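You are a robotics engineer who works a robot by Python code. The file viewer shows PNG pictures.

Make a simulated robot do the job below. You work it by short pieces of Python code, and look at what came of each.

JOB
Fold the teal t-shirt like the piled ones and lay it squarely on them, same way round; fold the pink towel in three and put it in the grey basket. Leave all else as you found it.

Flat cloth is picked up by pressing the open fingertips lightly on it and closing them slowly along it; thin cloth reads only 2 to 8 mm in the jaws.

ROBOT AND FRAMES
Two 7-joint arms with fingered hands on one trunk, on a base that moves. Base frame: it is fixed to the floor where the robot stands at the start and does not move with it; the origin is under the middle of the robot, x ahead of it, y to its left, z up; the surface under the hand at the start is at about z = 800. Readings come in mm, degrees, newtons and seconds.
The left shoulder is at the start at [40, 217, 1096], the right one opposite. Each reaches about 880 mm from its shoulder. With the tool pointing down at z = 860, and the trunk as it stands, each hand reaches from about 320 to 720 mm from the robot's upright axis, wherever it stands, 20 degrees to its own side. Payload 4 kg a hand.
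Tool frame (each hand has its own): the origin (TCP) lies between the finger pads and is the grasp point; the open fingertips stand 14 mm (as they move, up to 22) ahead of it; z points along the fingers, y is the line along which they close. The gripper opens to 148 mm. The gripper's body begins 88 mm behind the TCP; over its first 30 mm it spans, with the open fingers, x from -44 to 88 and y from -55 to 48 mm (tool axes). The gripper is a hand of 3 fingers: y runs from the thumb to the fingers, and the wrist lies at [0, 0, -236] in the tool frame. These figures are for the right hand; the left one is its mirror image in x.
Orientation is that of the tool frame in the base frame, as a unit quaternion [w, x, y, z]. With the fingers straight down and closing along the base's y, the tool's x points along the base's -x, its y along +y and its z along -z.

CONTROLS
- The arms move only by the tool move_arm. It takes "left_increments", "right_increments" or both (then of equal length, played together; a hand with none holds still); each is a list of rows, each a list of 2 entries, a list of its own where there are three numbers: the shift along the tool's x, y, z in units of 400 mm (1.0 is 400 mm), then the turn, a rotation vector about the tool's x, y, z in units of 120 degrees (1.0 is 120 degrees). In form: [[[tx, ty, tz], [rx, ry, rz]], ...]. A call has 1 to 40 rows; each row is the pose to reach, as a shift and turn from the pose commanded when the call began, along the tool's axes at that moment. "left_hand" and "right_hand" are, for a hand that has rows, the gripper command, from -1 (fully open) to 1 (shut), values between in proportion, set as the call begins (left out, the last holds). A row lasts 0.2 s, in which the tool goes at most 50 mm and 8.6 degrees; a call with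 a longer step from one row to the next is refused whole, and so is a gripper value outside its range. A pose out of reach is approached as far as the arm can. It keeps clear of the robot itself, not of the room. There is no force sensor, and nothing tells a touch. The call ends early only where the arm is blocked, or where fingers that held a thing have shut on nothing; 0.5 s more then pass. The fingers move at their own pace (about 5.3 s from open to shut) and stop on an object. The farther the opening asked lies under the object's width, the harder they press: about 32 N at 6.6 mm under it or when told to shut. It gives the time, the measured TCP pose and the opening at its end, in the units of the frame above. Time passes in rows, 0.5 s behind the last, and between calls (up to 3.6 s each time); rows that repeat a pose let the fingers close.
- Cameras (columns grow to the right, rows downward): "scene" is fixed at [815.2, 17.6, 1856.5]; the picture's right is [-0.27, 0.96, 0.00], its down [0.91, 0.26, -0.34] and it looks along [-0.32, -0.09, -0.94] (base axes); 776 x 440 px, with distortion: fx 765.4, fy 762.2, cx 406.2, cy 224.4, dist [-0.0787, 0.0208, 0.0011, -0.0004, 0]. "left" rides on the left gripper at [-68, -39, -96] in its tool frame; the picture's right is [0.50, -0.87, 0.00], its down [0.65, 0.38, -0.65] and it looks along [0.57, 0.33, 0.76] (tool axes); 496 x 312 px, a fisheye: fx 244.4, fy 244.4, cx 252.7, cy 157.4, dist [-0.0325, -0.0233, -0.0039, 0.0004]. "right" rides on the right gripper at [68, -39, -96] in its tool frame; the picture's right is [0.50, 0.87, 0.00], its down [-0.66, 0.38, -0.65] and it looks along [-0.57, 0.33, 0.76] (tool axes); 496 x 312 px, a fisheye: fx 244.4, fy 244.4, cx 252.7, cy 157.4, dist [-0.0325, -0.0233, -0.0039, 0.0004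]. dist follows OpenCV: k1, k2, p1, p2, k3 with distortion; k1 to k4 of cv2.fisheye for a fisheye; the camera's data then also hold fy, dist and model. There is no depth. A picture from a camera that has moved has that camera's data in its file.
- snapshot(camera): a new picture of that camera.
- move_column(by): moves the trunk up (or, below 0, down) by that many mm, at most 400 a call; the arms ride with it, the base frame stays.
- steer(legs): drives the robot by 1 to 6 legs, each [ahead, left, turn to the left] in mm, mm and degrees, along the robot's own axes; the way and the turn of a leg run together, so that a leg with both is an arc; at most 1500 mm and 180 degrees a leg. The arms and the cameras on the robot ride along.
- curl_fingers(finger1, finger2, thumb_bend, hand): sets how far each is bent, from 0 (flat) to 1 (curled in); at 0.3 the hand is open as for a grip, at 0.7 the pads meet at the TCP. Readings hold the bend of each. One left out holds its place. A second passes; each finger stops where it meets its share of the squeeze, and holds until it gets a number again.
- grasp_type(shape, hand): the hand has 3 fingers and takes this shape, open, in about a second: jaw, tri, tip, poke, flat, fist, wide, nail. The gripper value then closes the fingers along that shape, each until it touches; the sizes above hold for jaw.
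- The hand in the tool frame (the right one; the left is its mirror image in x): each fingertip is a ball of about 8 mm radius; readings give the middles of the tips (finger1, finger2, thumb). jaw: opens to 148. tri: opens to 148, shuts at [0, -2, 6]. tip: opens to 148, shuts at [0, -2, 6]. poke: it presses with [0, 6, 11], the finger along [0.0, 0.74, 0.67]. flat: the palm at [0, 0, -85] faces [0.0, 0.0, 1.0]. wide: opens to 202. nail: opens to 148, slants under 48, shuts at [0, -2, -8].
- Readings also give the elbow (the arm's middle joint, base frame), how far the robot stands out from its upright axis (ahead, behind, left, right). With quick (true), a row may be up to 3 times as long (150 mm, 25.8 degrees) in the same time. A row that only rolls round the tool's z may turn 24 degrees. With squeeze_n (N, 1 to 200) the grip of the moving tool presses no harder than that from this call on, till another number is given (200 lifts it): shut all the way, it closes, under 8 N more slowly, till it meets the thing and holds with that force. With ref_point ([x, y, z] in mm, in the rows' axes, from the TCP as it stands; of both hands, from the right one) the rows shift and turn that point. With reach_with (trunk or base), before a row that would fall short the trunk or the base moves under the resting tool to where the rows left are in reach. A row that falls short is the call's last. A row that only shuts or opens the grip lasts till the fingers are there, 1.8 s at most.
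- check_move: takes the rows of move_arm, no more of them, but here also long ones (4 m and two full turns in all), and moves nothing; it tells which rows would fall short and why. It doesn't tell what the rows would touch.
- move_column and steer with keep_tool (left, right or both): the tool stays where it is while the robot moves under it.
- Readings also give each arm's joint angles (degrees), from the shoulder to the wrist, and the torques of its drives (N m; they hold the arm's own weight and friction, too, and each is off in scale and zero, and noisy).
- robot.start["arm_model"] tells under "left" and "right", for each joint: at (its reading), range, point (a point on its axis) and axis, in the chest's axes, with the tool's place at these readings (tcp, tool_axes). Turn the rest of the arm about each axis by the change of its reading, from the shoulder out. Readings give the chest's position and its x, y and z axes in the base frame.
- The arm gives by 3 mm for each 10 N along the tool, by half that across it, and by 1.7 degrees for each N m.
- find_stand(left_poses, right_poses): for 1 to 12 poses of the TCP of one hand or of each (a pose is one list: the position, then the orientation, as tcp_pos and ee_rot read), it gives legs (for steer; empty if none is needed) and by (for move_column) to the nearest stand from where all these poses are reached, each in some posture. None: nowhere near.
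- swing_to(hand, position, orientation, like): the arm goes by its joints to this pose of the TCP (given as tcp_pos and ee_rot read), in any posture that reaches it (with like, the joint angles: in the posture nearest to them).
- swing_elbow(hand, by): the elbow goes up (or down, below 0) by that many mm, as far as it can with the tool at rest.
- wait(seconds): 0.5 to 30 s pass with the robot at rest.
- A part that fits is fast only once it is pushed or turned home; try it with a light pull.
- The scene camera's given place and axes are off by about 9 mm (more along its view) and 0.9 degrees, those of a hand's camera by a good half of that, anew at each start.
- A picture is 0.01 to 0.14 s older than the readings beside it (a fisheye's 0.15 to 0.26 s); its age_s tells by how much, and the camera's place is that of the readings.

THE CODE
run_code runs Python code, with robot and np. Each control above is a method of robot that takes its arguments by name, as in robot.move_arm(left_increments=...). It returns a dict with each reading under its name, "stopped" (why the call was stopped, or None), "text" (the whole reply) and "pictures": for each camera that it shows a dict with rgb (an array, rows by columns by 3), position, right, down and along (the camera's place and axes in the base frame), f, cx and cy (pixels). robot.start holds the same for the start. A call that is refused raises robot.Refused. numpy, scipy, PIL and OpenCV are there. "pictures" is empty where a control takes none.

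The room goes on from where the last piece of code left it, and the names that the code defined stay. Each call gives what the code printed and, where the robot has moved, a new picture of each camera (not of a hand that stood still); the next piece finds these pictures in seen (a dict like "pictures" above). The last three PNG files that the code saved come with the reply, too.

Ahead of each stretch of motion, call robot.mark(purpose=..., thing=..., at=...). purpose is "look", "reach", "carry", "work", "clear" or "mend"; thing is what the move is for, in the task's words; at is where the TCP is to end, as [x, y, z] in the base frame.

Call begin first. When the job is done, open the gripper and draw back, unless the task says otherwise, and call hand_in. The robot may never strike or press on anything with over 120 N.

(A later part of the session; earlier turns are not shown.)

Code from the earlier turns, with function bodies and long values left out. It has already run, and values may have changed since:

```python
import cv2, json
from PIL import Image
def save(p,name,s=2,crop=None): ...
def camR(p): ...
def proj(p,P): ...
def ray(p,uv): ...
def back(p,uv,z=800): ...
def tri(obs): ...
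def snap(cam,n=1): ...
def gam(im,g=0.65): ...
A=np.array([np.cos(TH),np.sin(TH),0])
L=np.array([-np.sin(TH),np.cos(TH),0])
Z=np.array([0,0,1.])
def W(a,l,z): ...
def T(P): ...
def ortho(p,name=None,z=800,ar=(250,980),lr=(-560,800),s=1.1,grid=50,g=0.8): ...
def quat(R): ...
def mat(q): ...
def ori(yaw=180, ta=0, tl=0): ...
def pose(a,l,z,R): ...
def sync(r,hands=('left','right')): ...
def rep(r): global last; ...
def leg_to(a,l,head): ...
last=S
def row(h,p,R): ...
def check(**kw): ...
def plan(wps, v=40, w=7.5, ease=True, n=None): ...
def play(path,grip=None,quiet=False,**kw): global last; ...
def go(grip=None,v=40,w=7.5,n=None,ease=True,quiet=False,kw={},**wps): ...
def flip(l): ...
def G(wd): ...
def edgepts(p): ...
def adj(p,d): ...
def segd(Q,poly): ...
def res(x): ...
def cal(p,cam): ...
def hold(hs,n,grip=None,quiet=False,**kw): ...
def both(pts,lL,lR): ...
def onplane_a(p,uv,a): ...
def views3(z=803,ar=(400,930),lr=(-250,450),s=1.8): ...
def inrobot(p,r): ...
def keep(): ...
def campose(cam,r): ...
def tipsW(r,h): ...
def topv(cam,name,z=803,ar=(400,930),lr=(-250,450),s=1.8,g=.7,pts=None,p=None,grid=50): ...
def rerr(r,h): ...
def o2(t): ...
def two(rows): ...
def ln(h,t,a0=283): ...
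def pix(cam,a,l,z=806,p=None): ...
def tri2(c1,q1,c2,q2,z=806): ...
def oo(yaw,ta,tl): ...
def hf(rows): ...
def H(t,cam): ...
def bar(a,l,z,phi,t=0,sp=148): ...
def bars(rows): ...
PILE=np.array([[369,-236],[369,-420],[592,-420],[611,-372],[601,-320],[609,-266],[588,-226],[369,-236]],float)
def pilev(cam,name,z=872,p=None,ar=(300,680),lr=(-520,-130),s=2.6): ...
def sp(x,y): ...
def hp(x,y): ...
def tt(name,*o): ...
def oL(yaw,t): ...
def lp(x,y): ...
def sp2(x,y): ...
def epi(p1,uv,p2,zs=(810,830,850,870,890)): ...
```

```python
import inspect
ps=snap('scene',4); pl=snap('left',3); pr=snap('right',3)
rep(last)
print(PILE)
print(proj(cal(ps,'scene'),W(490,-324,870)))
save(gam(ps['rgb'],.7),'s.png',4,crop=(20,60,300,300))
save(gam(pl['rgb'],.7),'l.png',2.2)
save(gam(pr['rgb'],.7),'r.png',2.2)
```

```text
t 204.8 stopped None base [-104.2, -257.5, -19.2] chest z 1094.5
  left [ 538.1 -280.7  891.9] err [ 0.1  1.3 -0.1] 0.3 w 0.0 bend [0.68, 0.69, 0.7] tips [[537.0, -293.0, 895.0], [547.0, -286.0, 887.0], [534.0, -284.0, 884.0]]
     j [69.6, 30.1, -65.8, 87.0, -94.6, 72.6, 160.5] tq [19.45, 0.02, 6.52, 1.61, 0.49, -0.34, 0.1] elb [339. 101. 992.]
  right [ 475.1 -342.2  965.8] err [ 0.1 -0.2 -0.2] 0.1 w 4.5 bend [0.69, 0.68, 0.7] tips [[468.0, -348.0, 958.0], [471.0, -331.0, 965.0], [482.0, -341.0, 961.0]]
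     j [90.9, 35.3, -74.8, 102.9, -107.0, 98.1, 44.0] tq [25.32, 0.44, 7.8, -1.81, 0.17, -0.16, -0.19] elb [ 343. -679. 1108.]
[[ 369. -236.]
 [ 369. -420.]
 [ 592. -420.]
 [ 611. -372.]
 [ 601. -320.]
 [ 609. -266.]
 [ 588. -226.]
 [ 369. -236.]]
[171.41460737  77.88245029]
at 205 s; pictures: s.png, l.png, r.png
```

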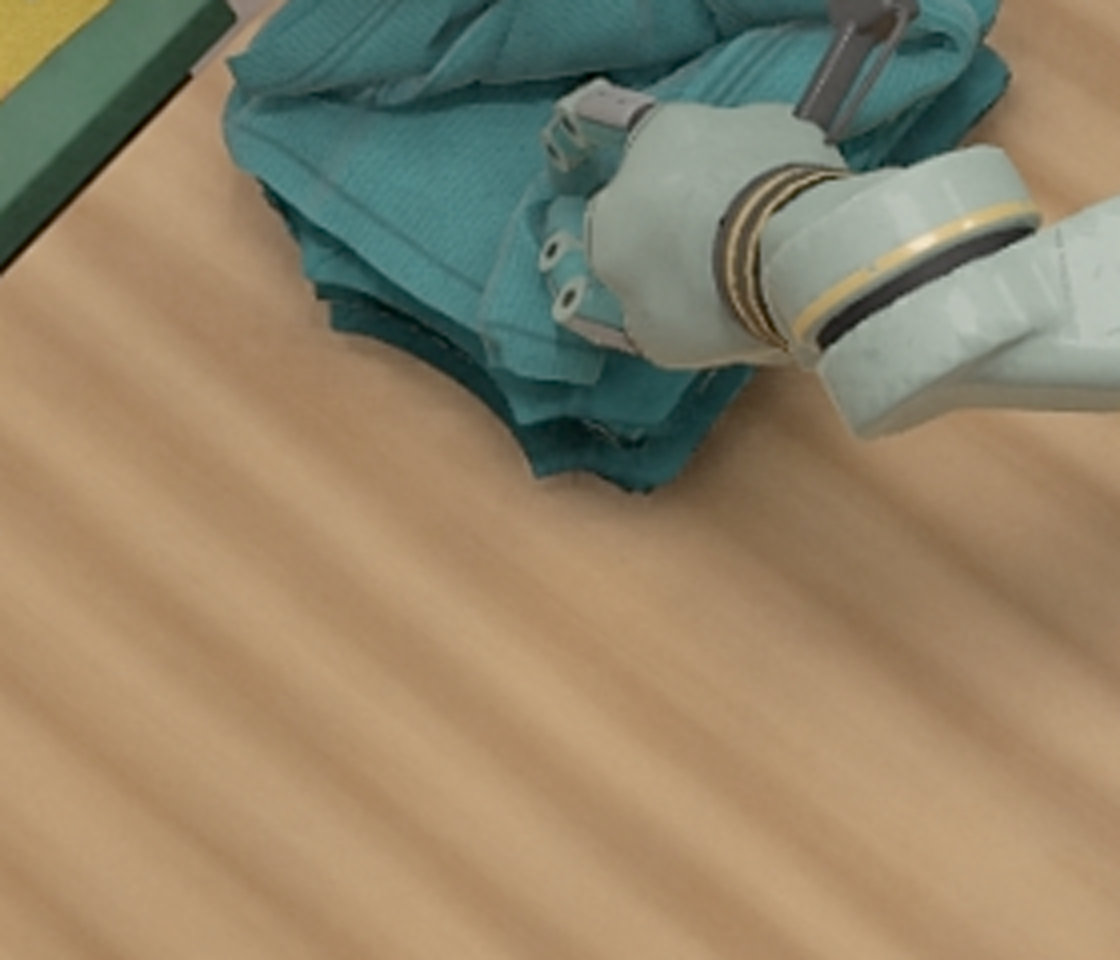

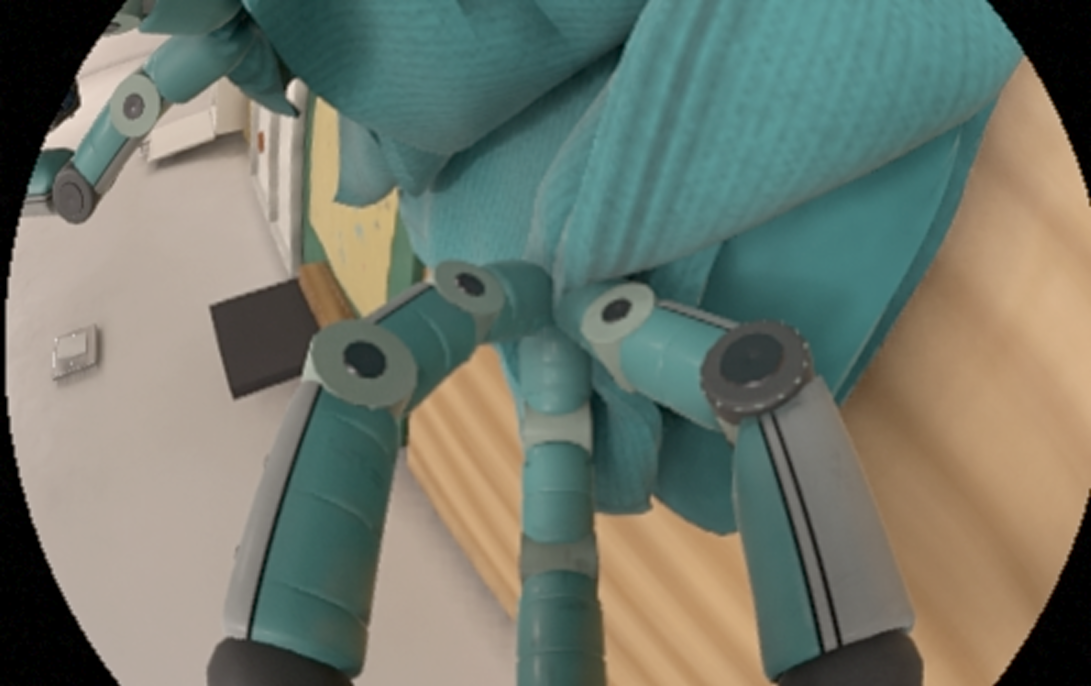

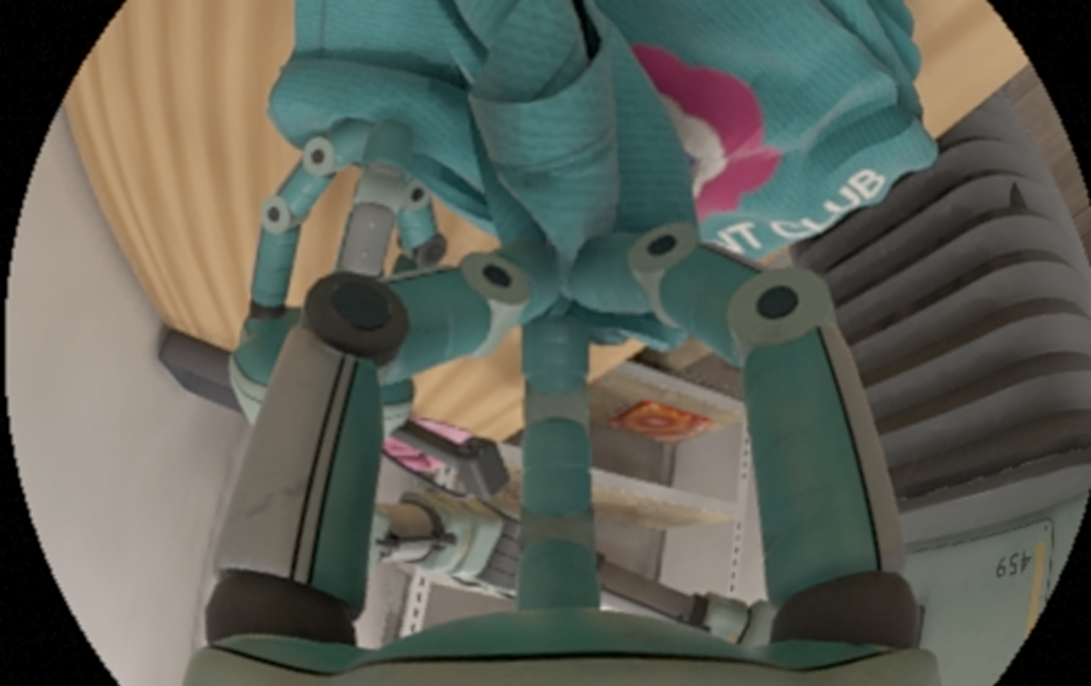

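```python
pilev('scene','s.png',z=870,p=ps)
pilev('left','l.png',z=866,p=pl)
save(gam(ps['rgb'],.7),'r.png',4,crop=(20,0,340,220))
```

```text
at 205 s; pictures: s.png, l.png, r.png
```

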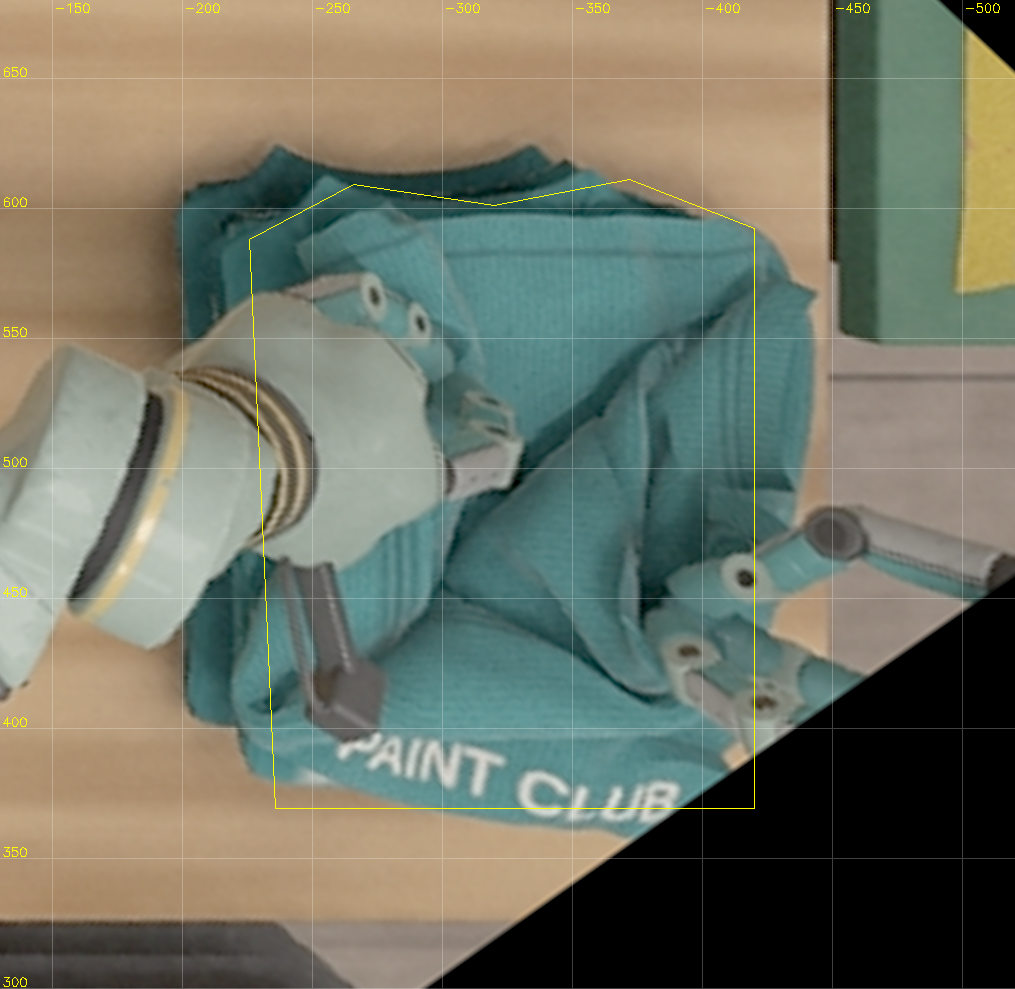

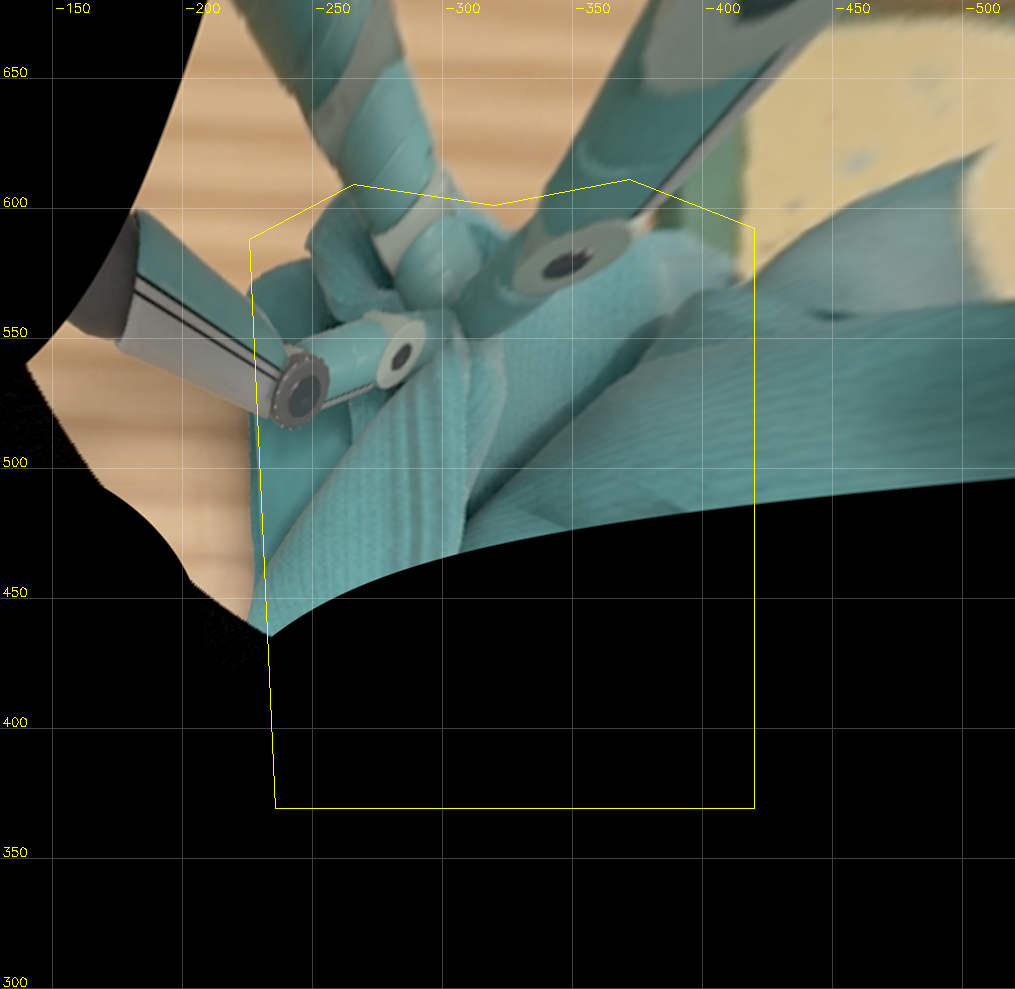

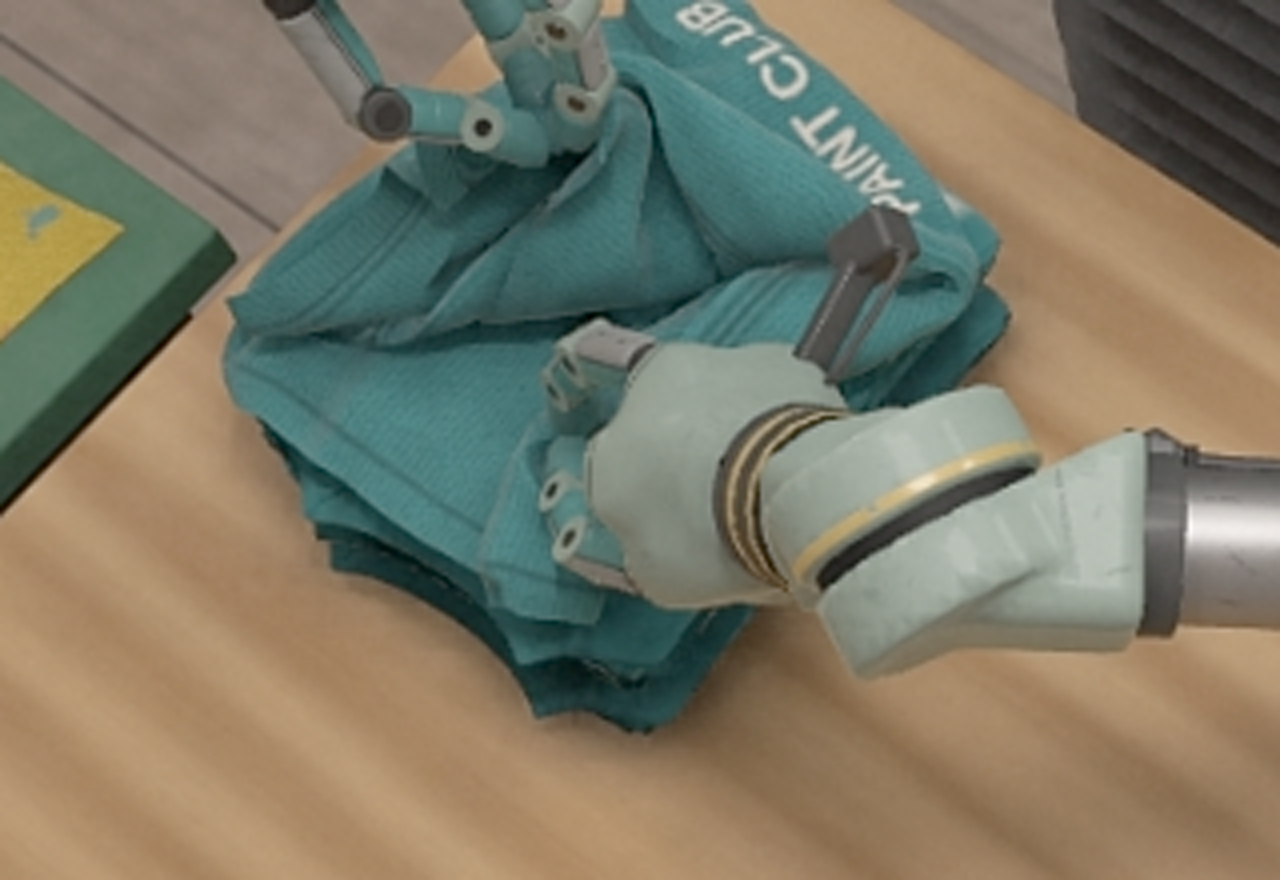

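```python
robot.mark(purpose="mend",thing="teal t-shirt",at=W(538,-268,891).round().tolist())
go(left=[(538,-269,891,oL(315,52))],v=10,quiet=True)
robot.mark(purpose="clear",thing="teal t-shirt",at=W(535,-190,975).round().tolist())
go(left=[(538,-267,895,oL(315,52))],n=5,ease=False,grip=G(34),quiet=True)
r=go(left=[(538,-250,917,oL(315,52)),(530,-170,975,oL(300,40))],v=[18,40])
```

```text
t 210.2 stopped None base [-104.2, -257.5, -19.2] chest z 1094.5
  left [ 530.1 -168.6  974.5] err [ 0.1  1.4 -0.5] 0.3 w 33.1 bend [0.61, 0.61, 0.61] tips [[518.0, -188.0, 983.0], [554.0, -173.0, 970.0], [517.0, -156.0, 956.0]]
     j [85.0, 40.8, -69.9, 89.2, -94.5, 91.1, 140.6] tq [19.39, -1.45, 6.28, -0.48, 0.4, -0.2, 0.11] elb [ 321.  158. 1080.]
  right [ 475.4 -342.   965.6] err [ 0.4 -0.  -0.4] 0.2 w 4.5 bend [0.69, 0.68, 0.7] tips [[468.0, -348.0, 958.0], [471.0, -330.0, 965.0], [482.0, -341.0, 961.0]]
     j [90.9, 35.3, -74.9, 102.8, -107.0, 98.1, 44.0] tq [25.5, -0.56, 7.68, -1.29, 0.14, -0.16, -0.17] elb [ 343. -679. 1108.]
at 210 s; pictures: scene, left
```

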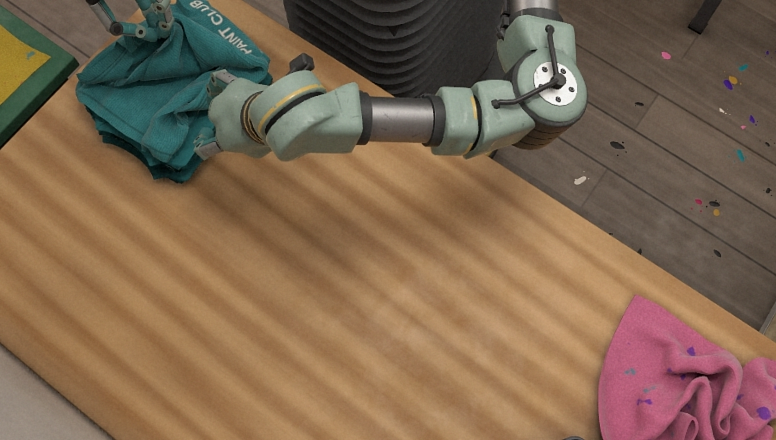

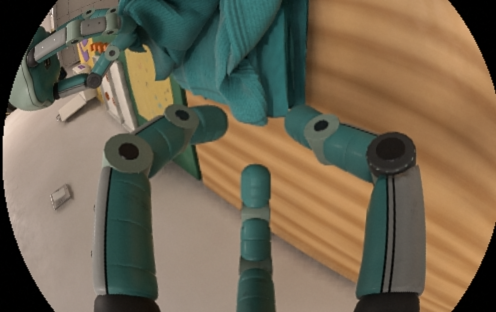

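```python
keep()
ps=snap('scene',3)
pilev('scene','s.png',z=870,p=ps)
save(gam(seen['left']['rgb'],.7),'l.png',2.2)
pilev('left','r.png',z=870)
```

```text
at 210 s; pictures: s.png, l.png, r.png
```

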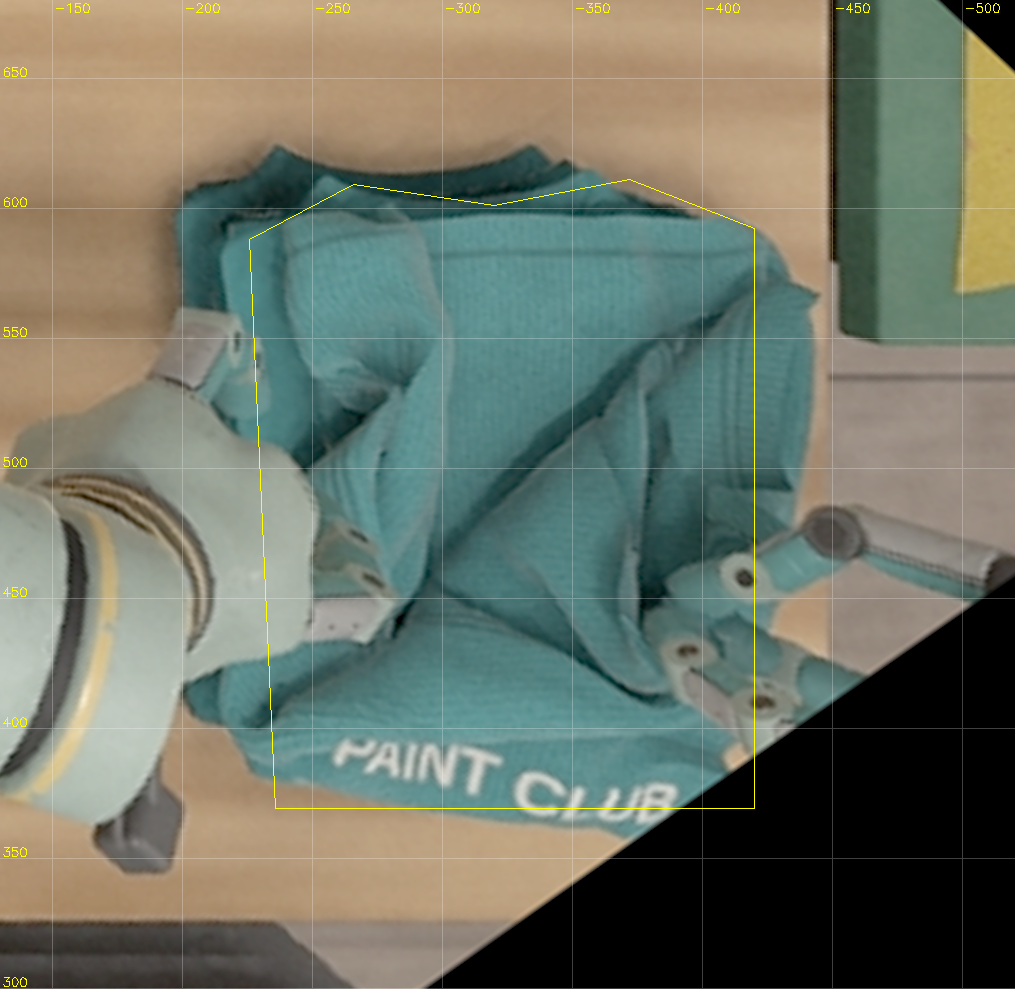

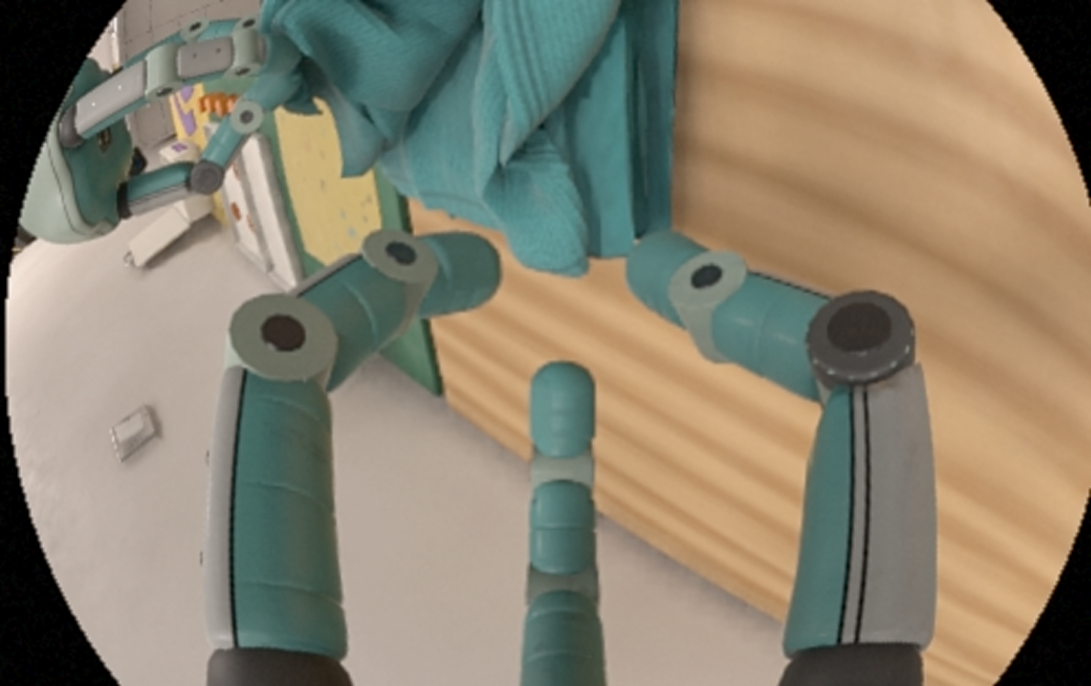

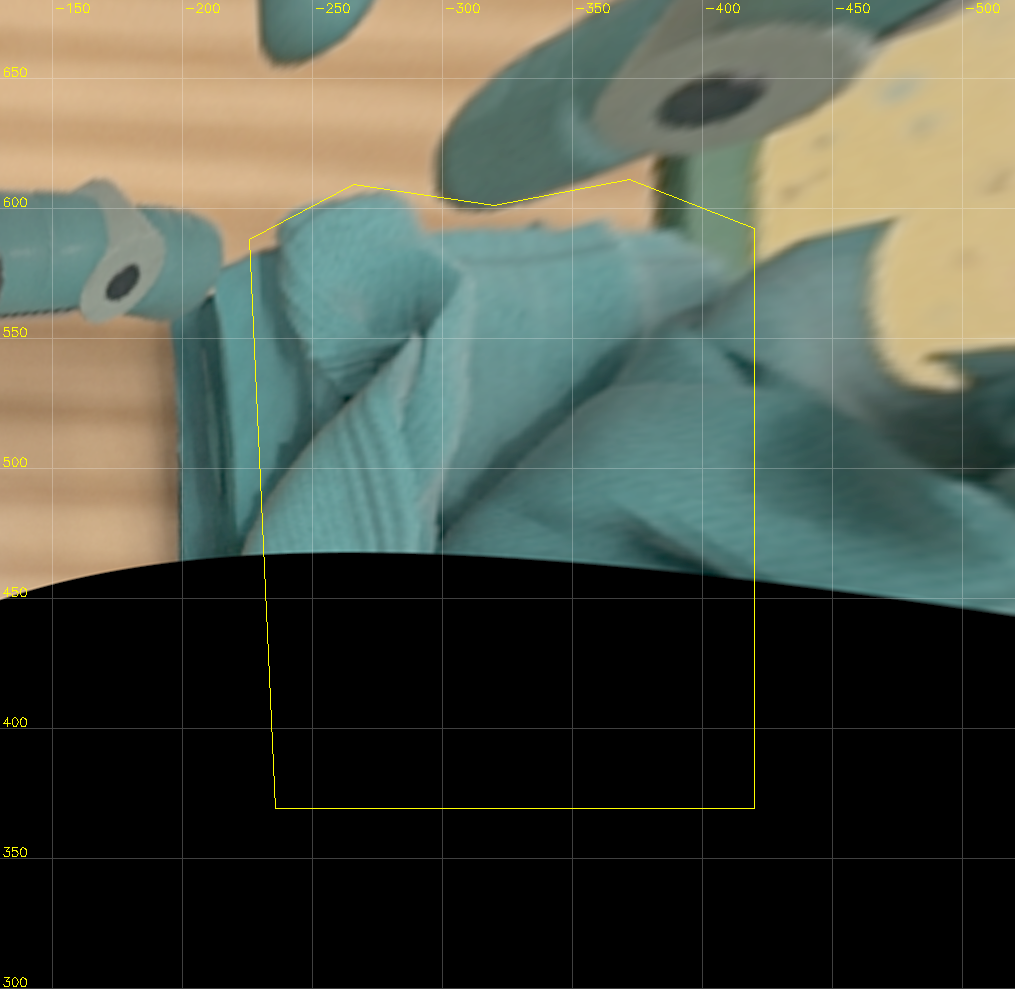

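```python
robot.mark(purpose="mend",thing="teal t-shirt",at=W(563,-238,886).round().tolist())
wl=[(520,-120,990,oL(285,34)),(505,-70,1005,oL(270,28)),(500,-50,1010,oL(262,25))]
wr=[(512,-298,958,ori(174,0,17)),(548,-256,918,ori(172,0,7)),(563,-238,888,ori(170,0,0))]
check(left=wl,right=wr)
r=go(left=wl,right=wr,v=[28,24,16])
```

```text
every row is in reach
left fingertips at the last pose, as now bent (base frame): [[431.0, -215.0, 1008.0], [468.0, -233.0, 1010.0], [465.0, -194.0, 994.0]]
right fingertips at the last pose, as now bent (base frame): [[443.0, -415.0, 884.0], [454.0, -399.0, 882.0], [459.0, -414.0, 883.0]]
t 213.4 stopped None base [-104.2, -257.5, -19.2] chest z 1094.5
  left [ 499.8  -48.5 1009.6] err [-0.2  1.5 -0.4] 0.2 w 33.1 bend [0.61, 0.61, 0.61] tips [[477.0, -59.0, 1008.0], [519.0, -65.0, 1010.0], [503.0, -29.0, 993.0]]
     j [99.6, 50.4, -80.2, 91.0, -100.3, 108.9, 91.6] tq [16.62, -2.44, 6.25, -0.66, 0.23, -0.15, 0.15] elb [ 276.  204. 1143.]
  right [ 563.5 -236.5  888.1] err [0.5 1.5 0.1] 0.3 w 4.5 bend [0.69, 0.68, 0.7] tips [[556.0, -246.0, 884.0], [560.0, -226.0, 882.0], [570.0, -238.0, 883.0]]
     j [96.2, -0.1, -95.8, 59.6, -116.0, 106.8, 35.4] tq [29.58, 1.7, 6.24, -2.22, -0.09, -0.08, -0.18] elb [ 391. -462. 1132.]
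at 214 s; pictures: scene, right, left
```

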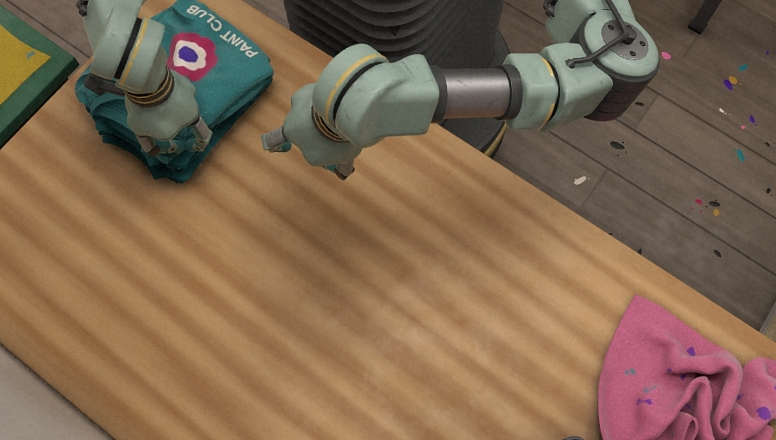

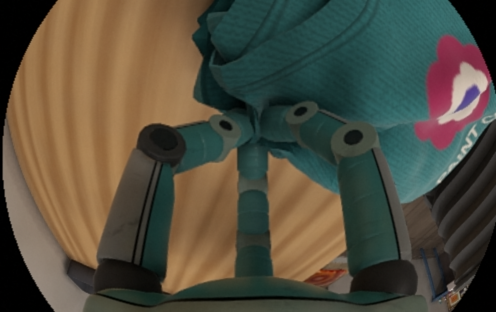

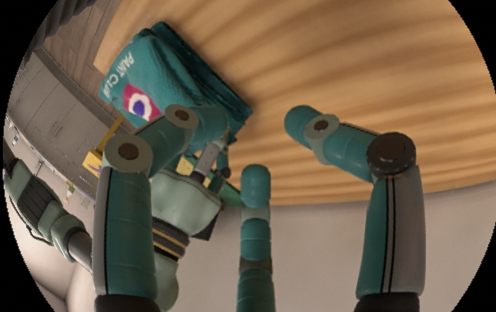

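```python
keep()
ps=snap('scene',3)
pilev('scene','s.png',z=875,p=ps)
save(gam(seen['right']['rgb'],.7),'l.png',2.2)
save(gam(seen['left']['rgb'],.7),'r.png',2.2)
```

```text
at 215 s; pictures: s.png, l.png, r.png
```

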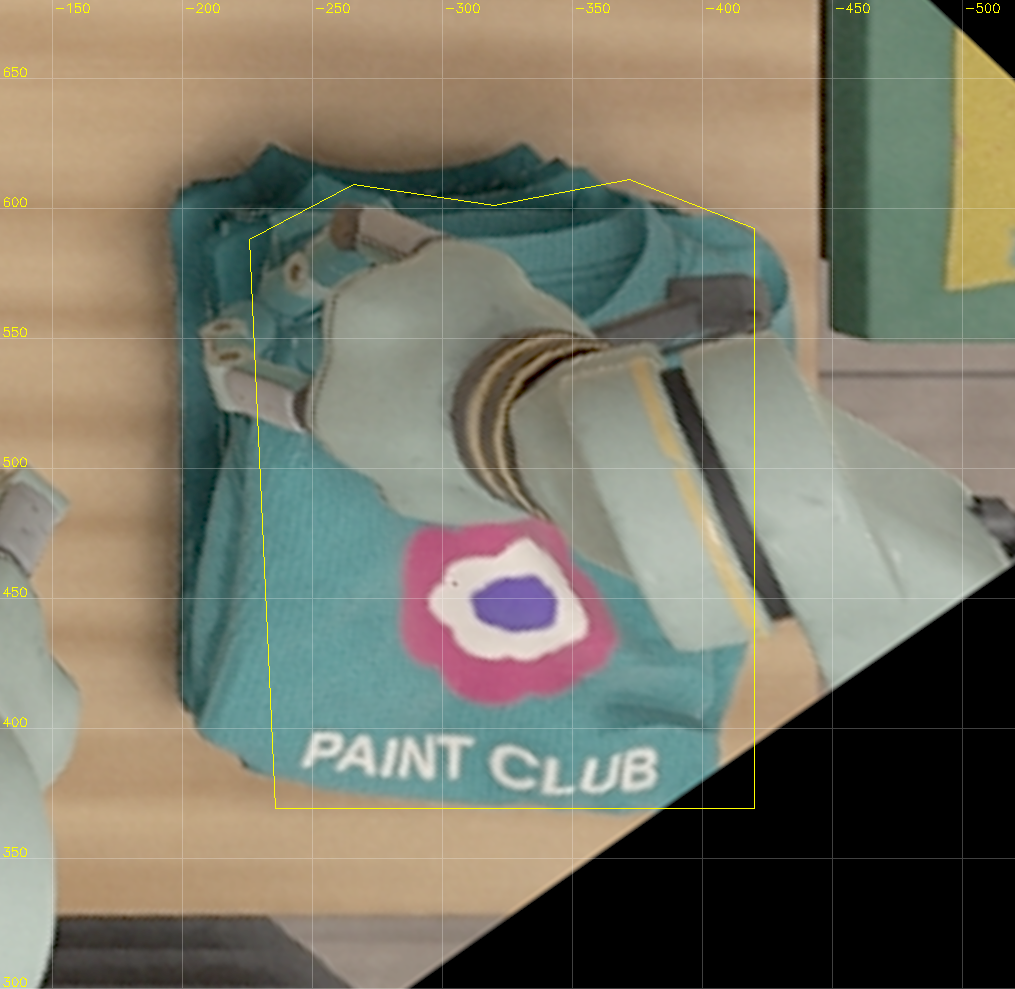

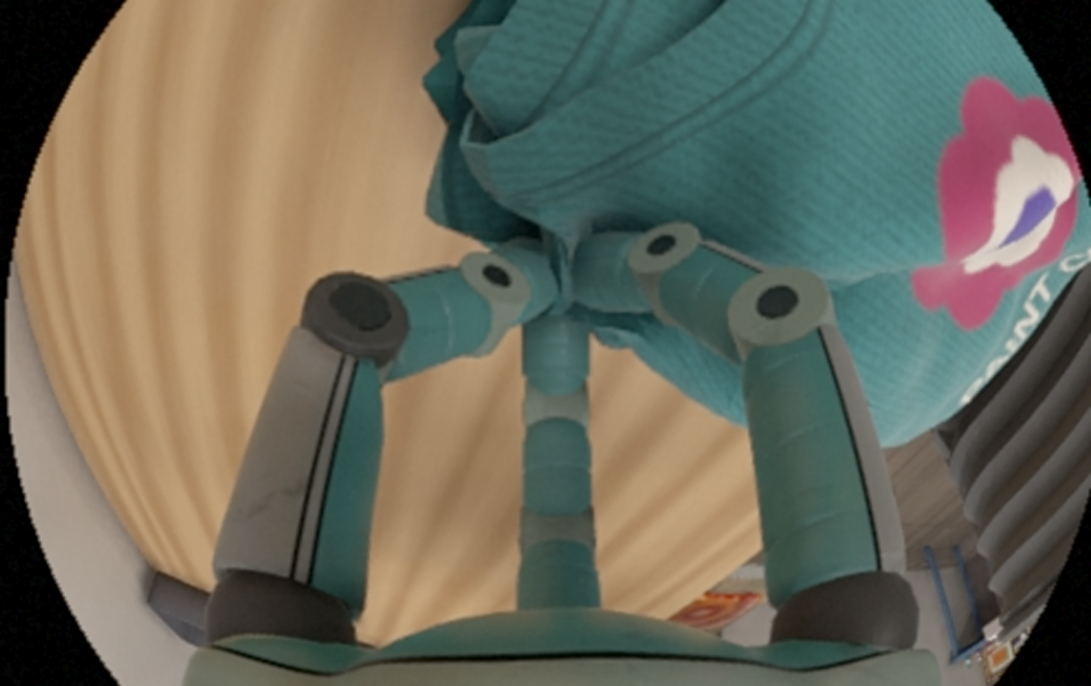

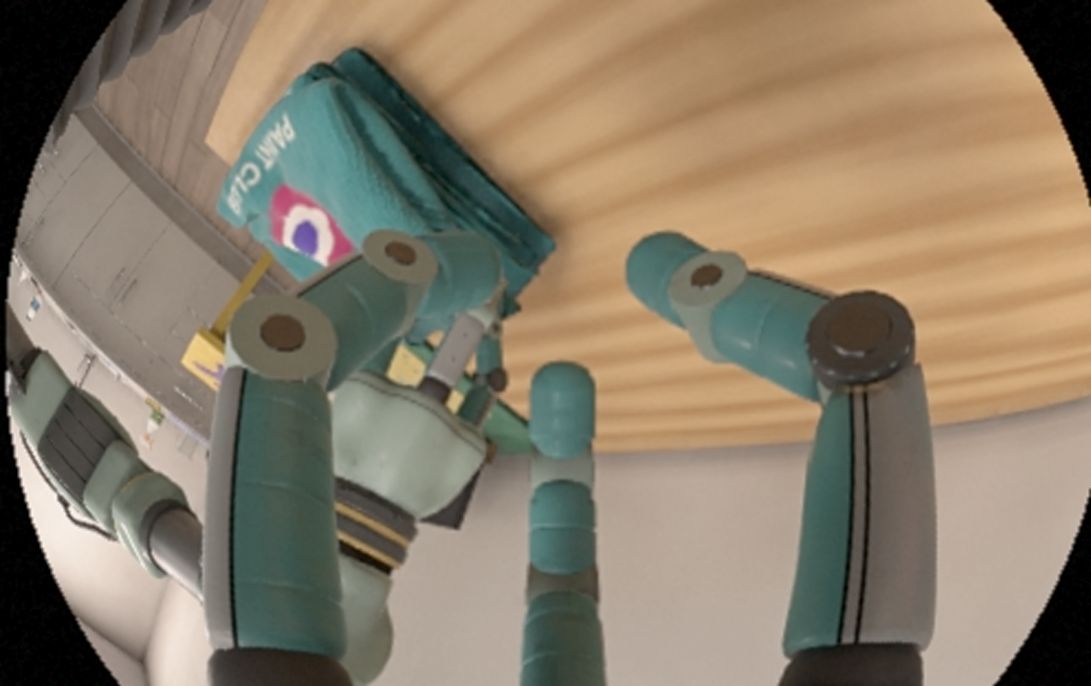

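```python
robot.mark(purpose="clear",thing="teal t-shirt",at=W(490,-480,965).round().tolist())
go(right=[(563,-238,891,ori(170))],n=5,ease=False,grip=G(36),quiet=True)
wr=[(562,-241,925,ori(170)),(530,-350,965,ori(165)),(490,-480,965,ori(155,0,8))]
r=go(right=wr,v=[20,42,42],grip=G(50))
```

```text
t 220.3 stopped None base [-104.2, -257.5, -19.2] chest z 1094.8
  left [ 500.   -50.6 1009.8] err [ 0.  -0.6 -0.2] 0.1 w 33.1 bend [0.61, 0.61, 0.61] tips [[478.0, -61.0, 1008.0], [519.0, -67.0, 1010.0], [503.0, -31.0, 994.0]]
     j [99.5, 50.3, -80.2, 90.8, -100.3, 108.8, 91.6] tq [17.5, -1.95, 6.6, -1.0, 0.25, -0.11, 0.09] elb [ 277.  203. 1143.]
  right [ 490.1 -480.   964.7] err [ 0.1  0.  -0.3] 0.2 w 50.6 bend [0.56, 0.57, 0.56] tips [[464.0, -498.0, 956.0], [487.0, -447.0, 963.0], [519.0, -493.0, 957.0]]
     j [102.4, 43.7, -89.1, 98.5, -111.5, 111.3, 44.7] tq [24.69, -2.12, 7.46, -2.78, 0.06, -0.04, -0.23] elb [ 306. -723. 1157.]
at 220 s; pictures: scene, right
```

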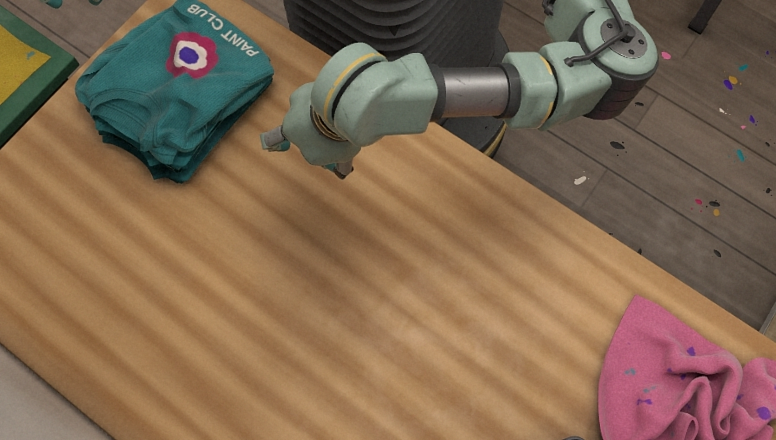

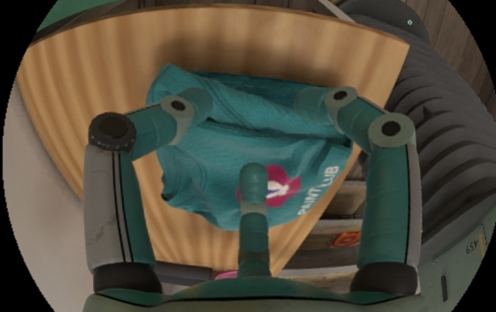

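```python
keep()
ps=snap('scene',3); pr=snap('right',3)
pilev('scene','s.png',z=875,p=ps)
save(gam(pr['rgb'],.7),'l.png',2.4)
pilev('right','r.png',z=835,p=pr,lr=(-560,-250))
```

```text
at 220 s; pictures: s.png, l.png, r.png
```

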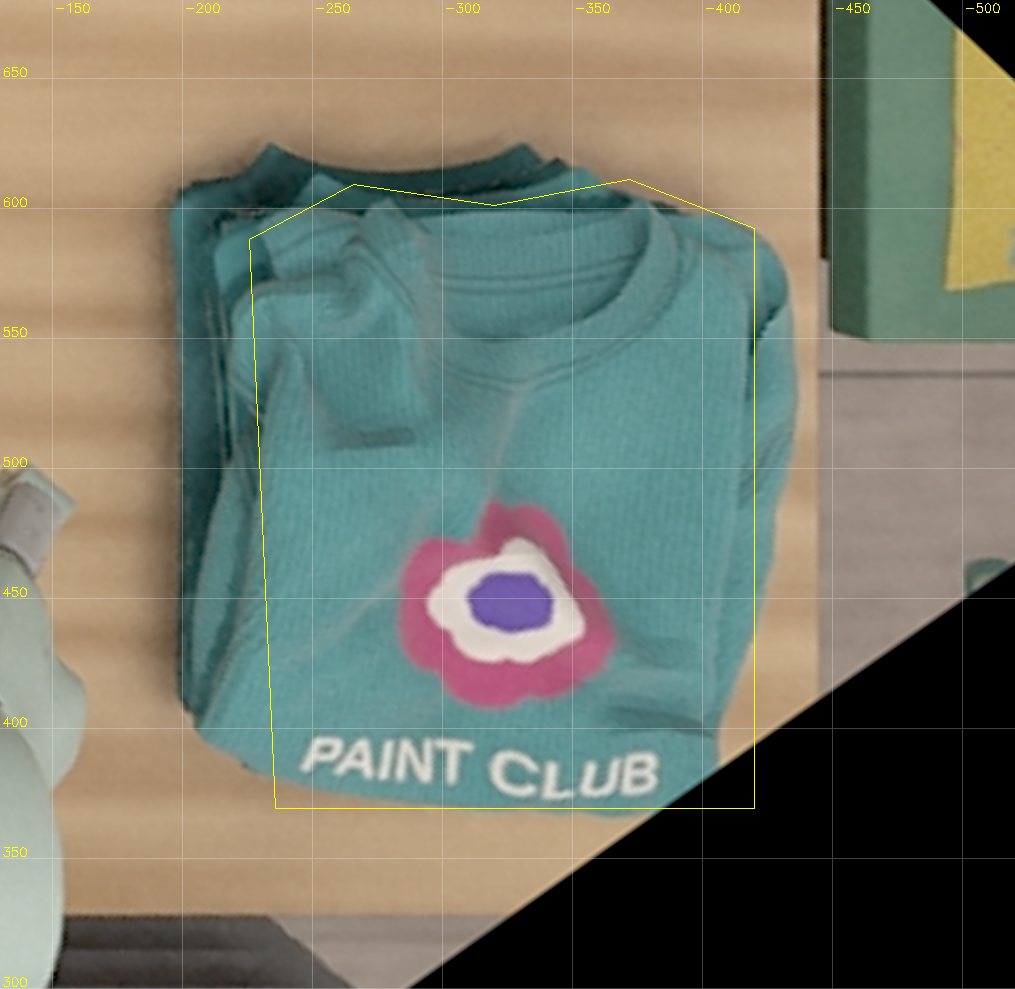

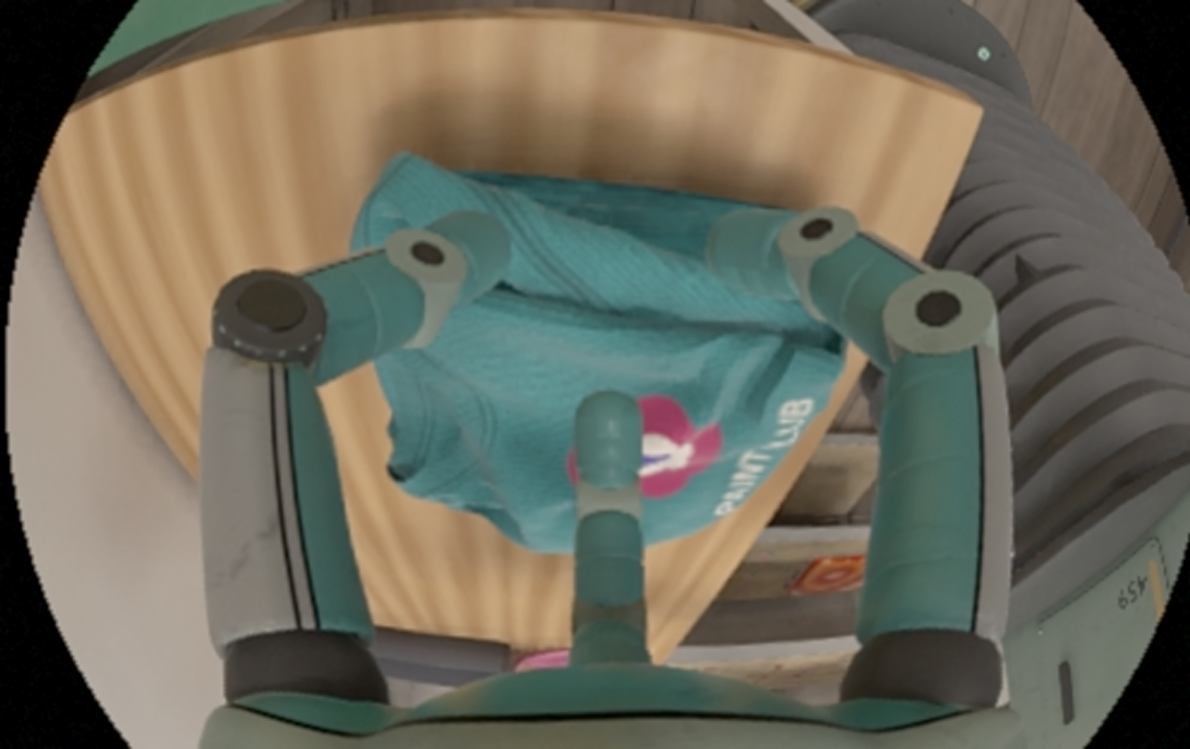

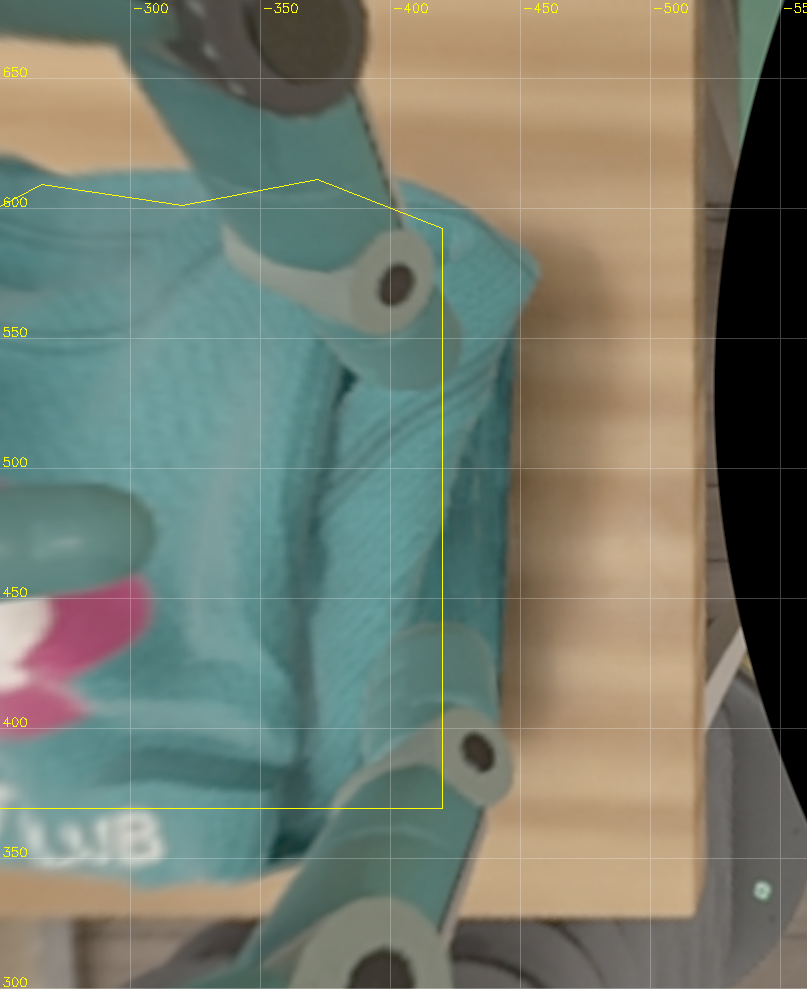

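```python
pr=snap('right',8)
save(gam(pr['rgb'],.65),'l.png',5,crop=(130,40,380,190))
c=cal(pr,'right')
print(T(np.array(c['position'])))
# side view: project on plane l=-435
def sidev(c,l0,ar=(330,640),zr=(790,910),s=3.6,g=.65):
    aa=np.arange(ar[1],ar[0],-1/s); zz=np.arange(zr[1],zr[0],-1/s)
    AA,ZZ=np.meshgrid(aa,zz)
    P=AA[...,None]*A+l0*L+ZZ[...,None]*Z
    uv=proj(c,P.reshape(-1,3)).reshape(AA.shape+(2,)).astype(np.float32)
    im=cv2.remap(gam(c['rgb'],g),uv[...,0],uv[...,1],cv2.INTER_CUBIC)
    for a in range(350,640,50):
        x=int((ar[1]-a)*s); cv2.line(im,(x,0),(x,im.shape[0]),(255,255,0),1); cv2.putText(im,str(a),(x+2,12),0,.45,(255,255,0),1)
    for z in range(800,910,20):
        y=int((zr[1]-z)*s); cv2.line(im,(0,y),(20,y),(255,255,0),1); cv2.putText(im,str(z),(22,y+4),0,.45,(255,255,0),1)
    return im
Image.fromarray(np.r_[sidev(c,-425),sidev(c,-440)]).save('r.png')
ps=snap('scene',6)
save(gam(ps['rgb'],.65),'s.png',5,crop=(55,0,295,195))
```

```text
[ 497.87462294 -569.39649741 1052.05071292]
at 220 s; pictures: l.png, r.png, s.png
```

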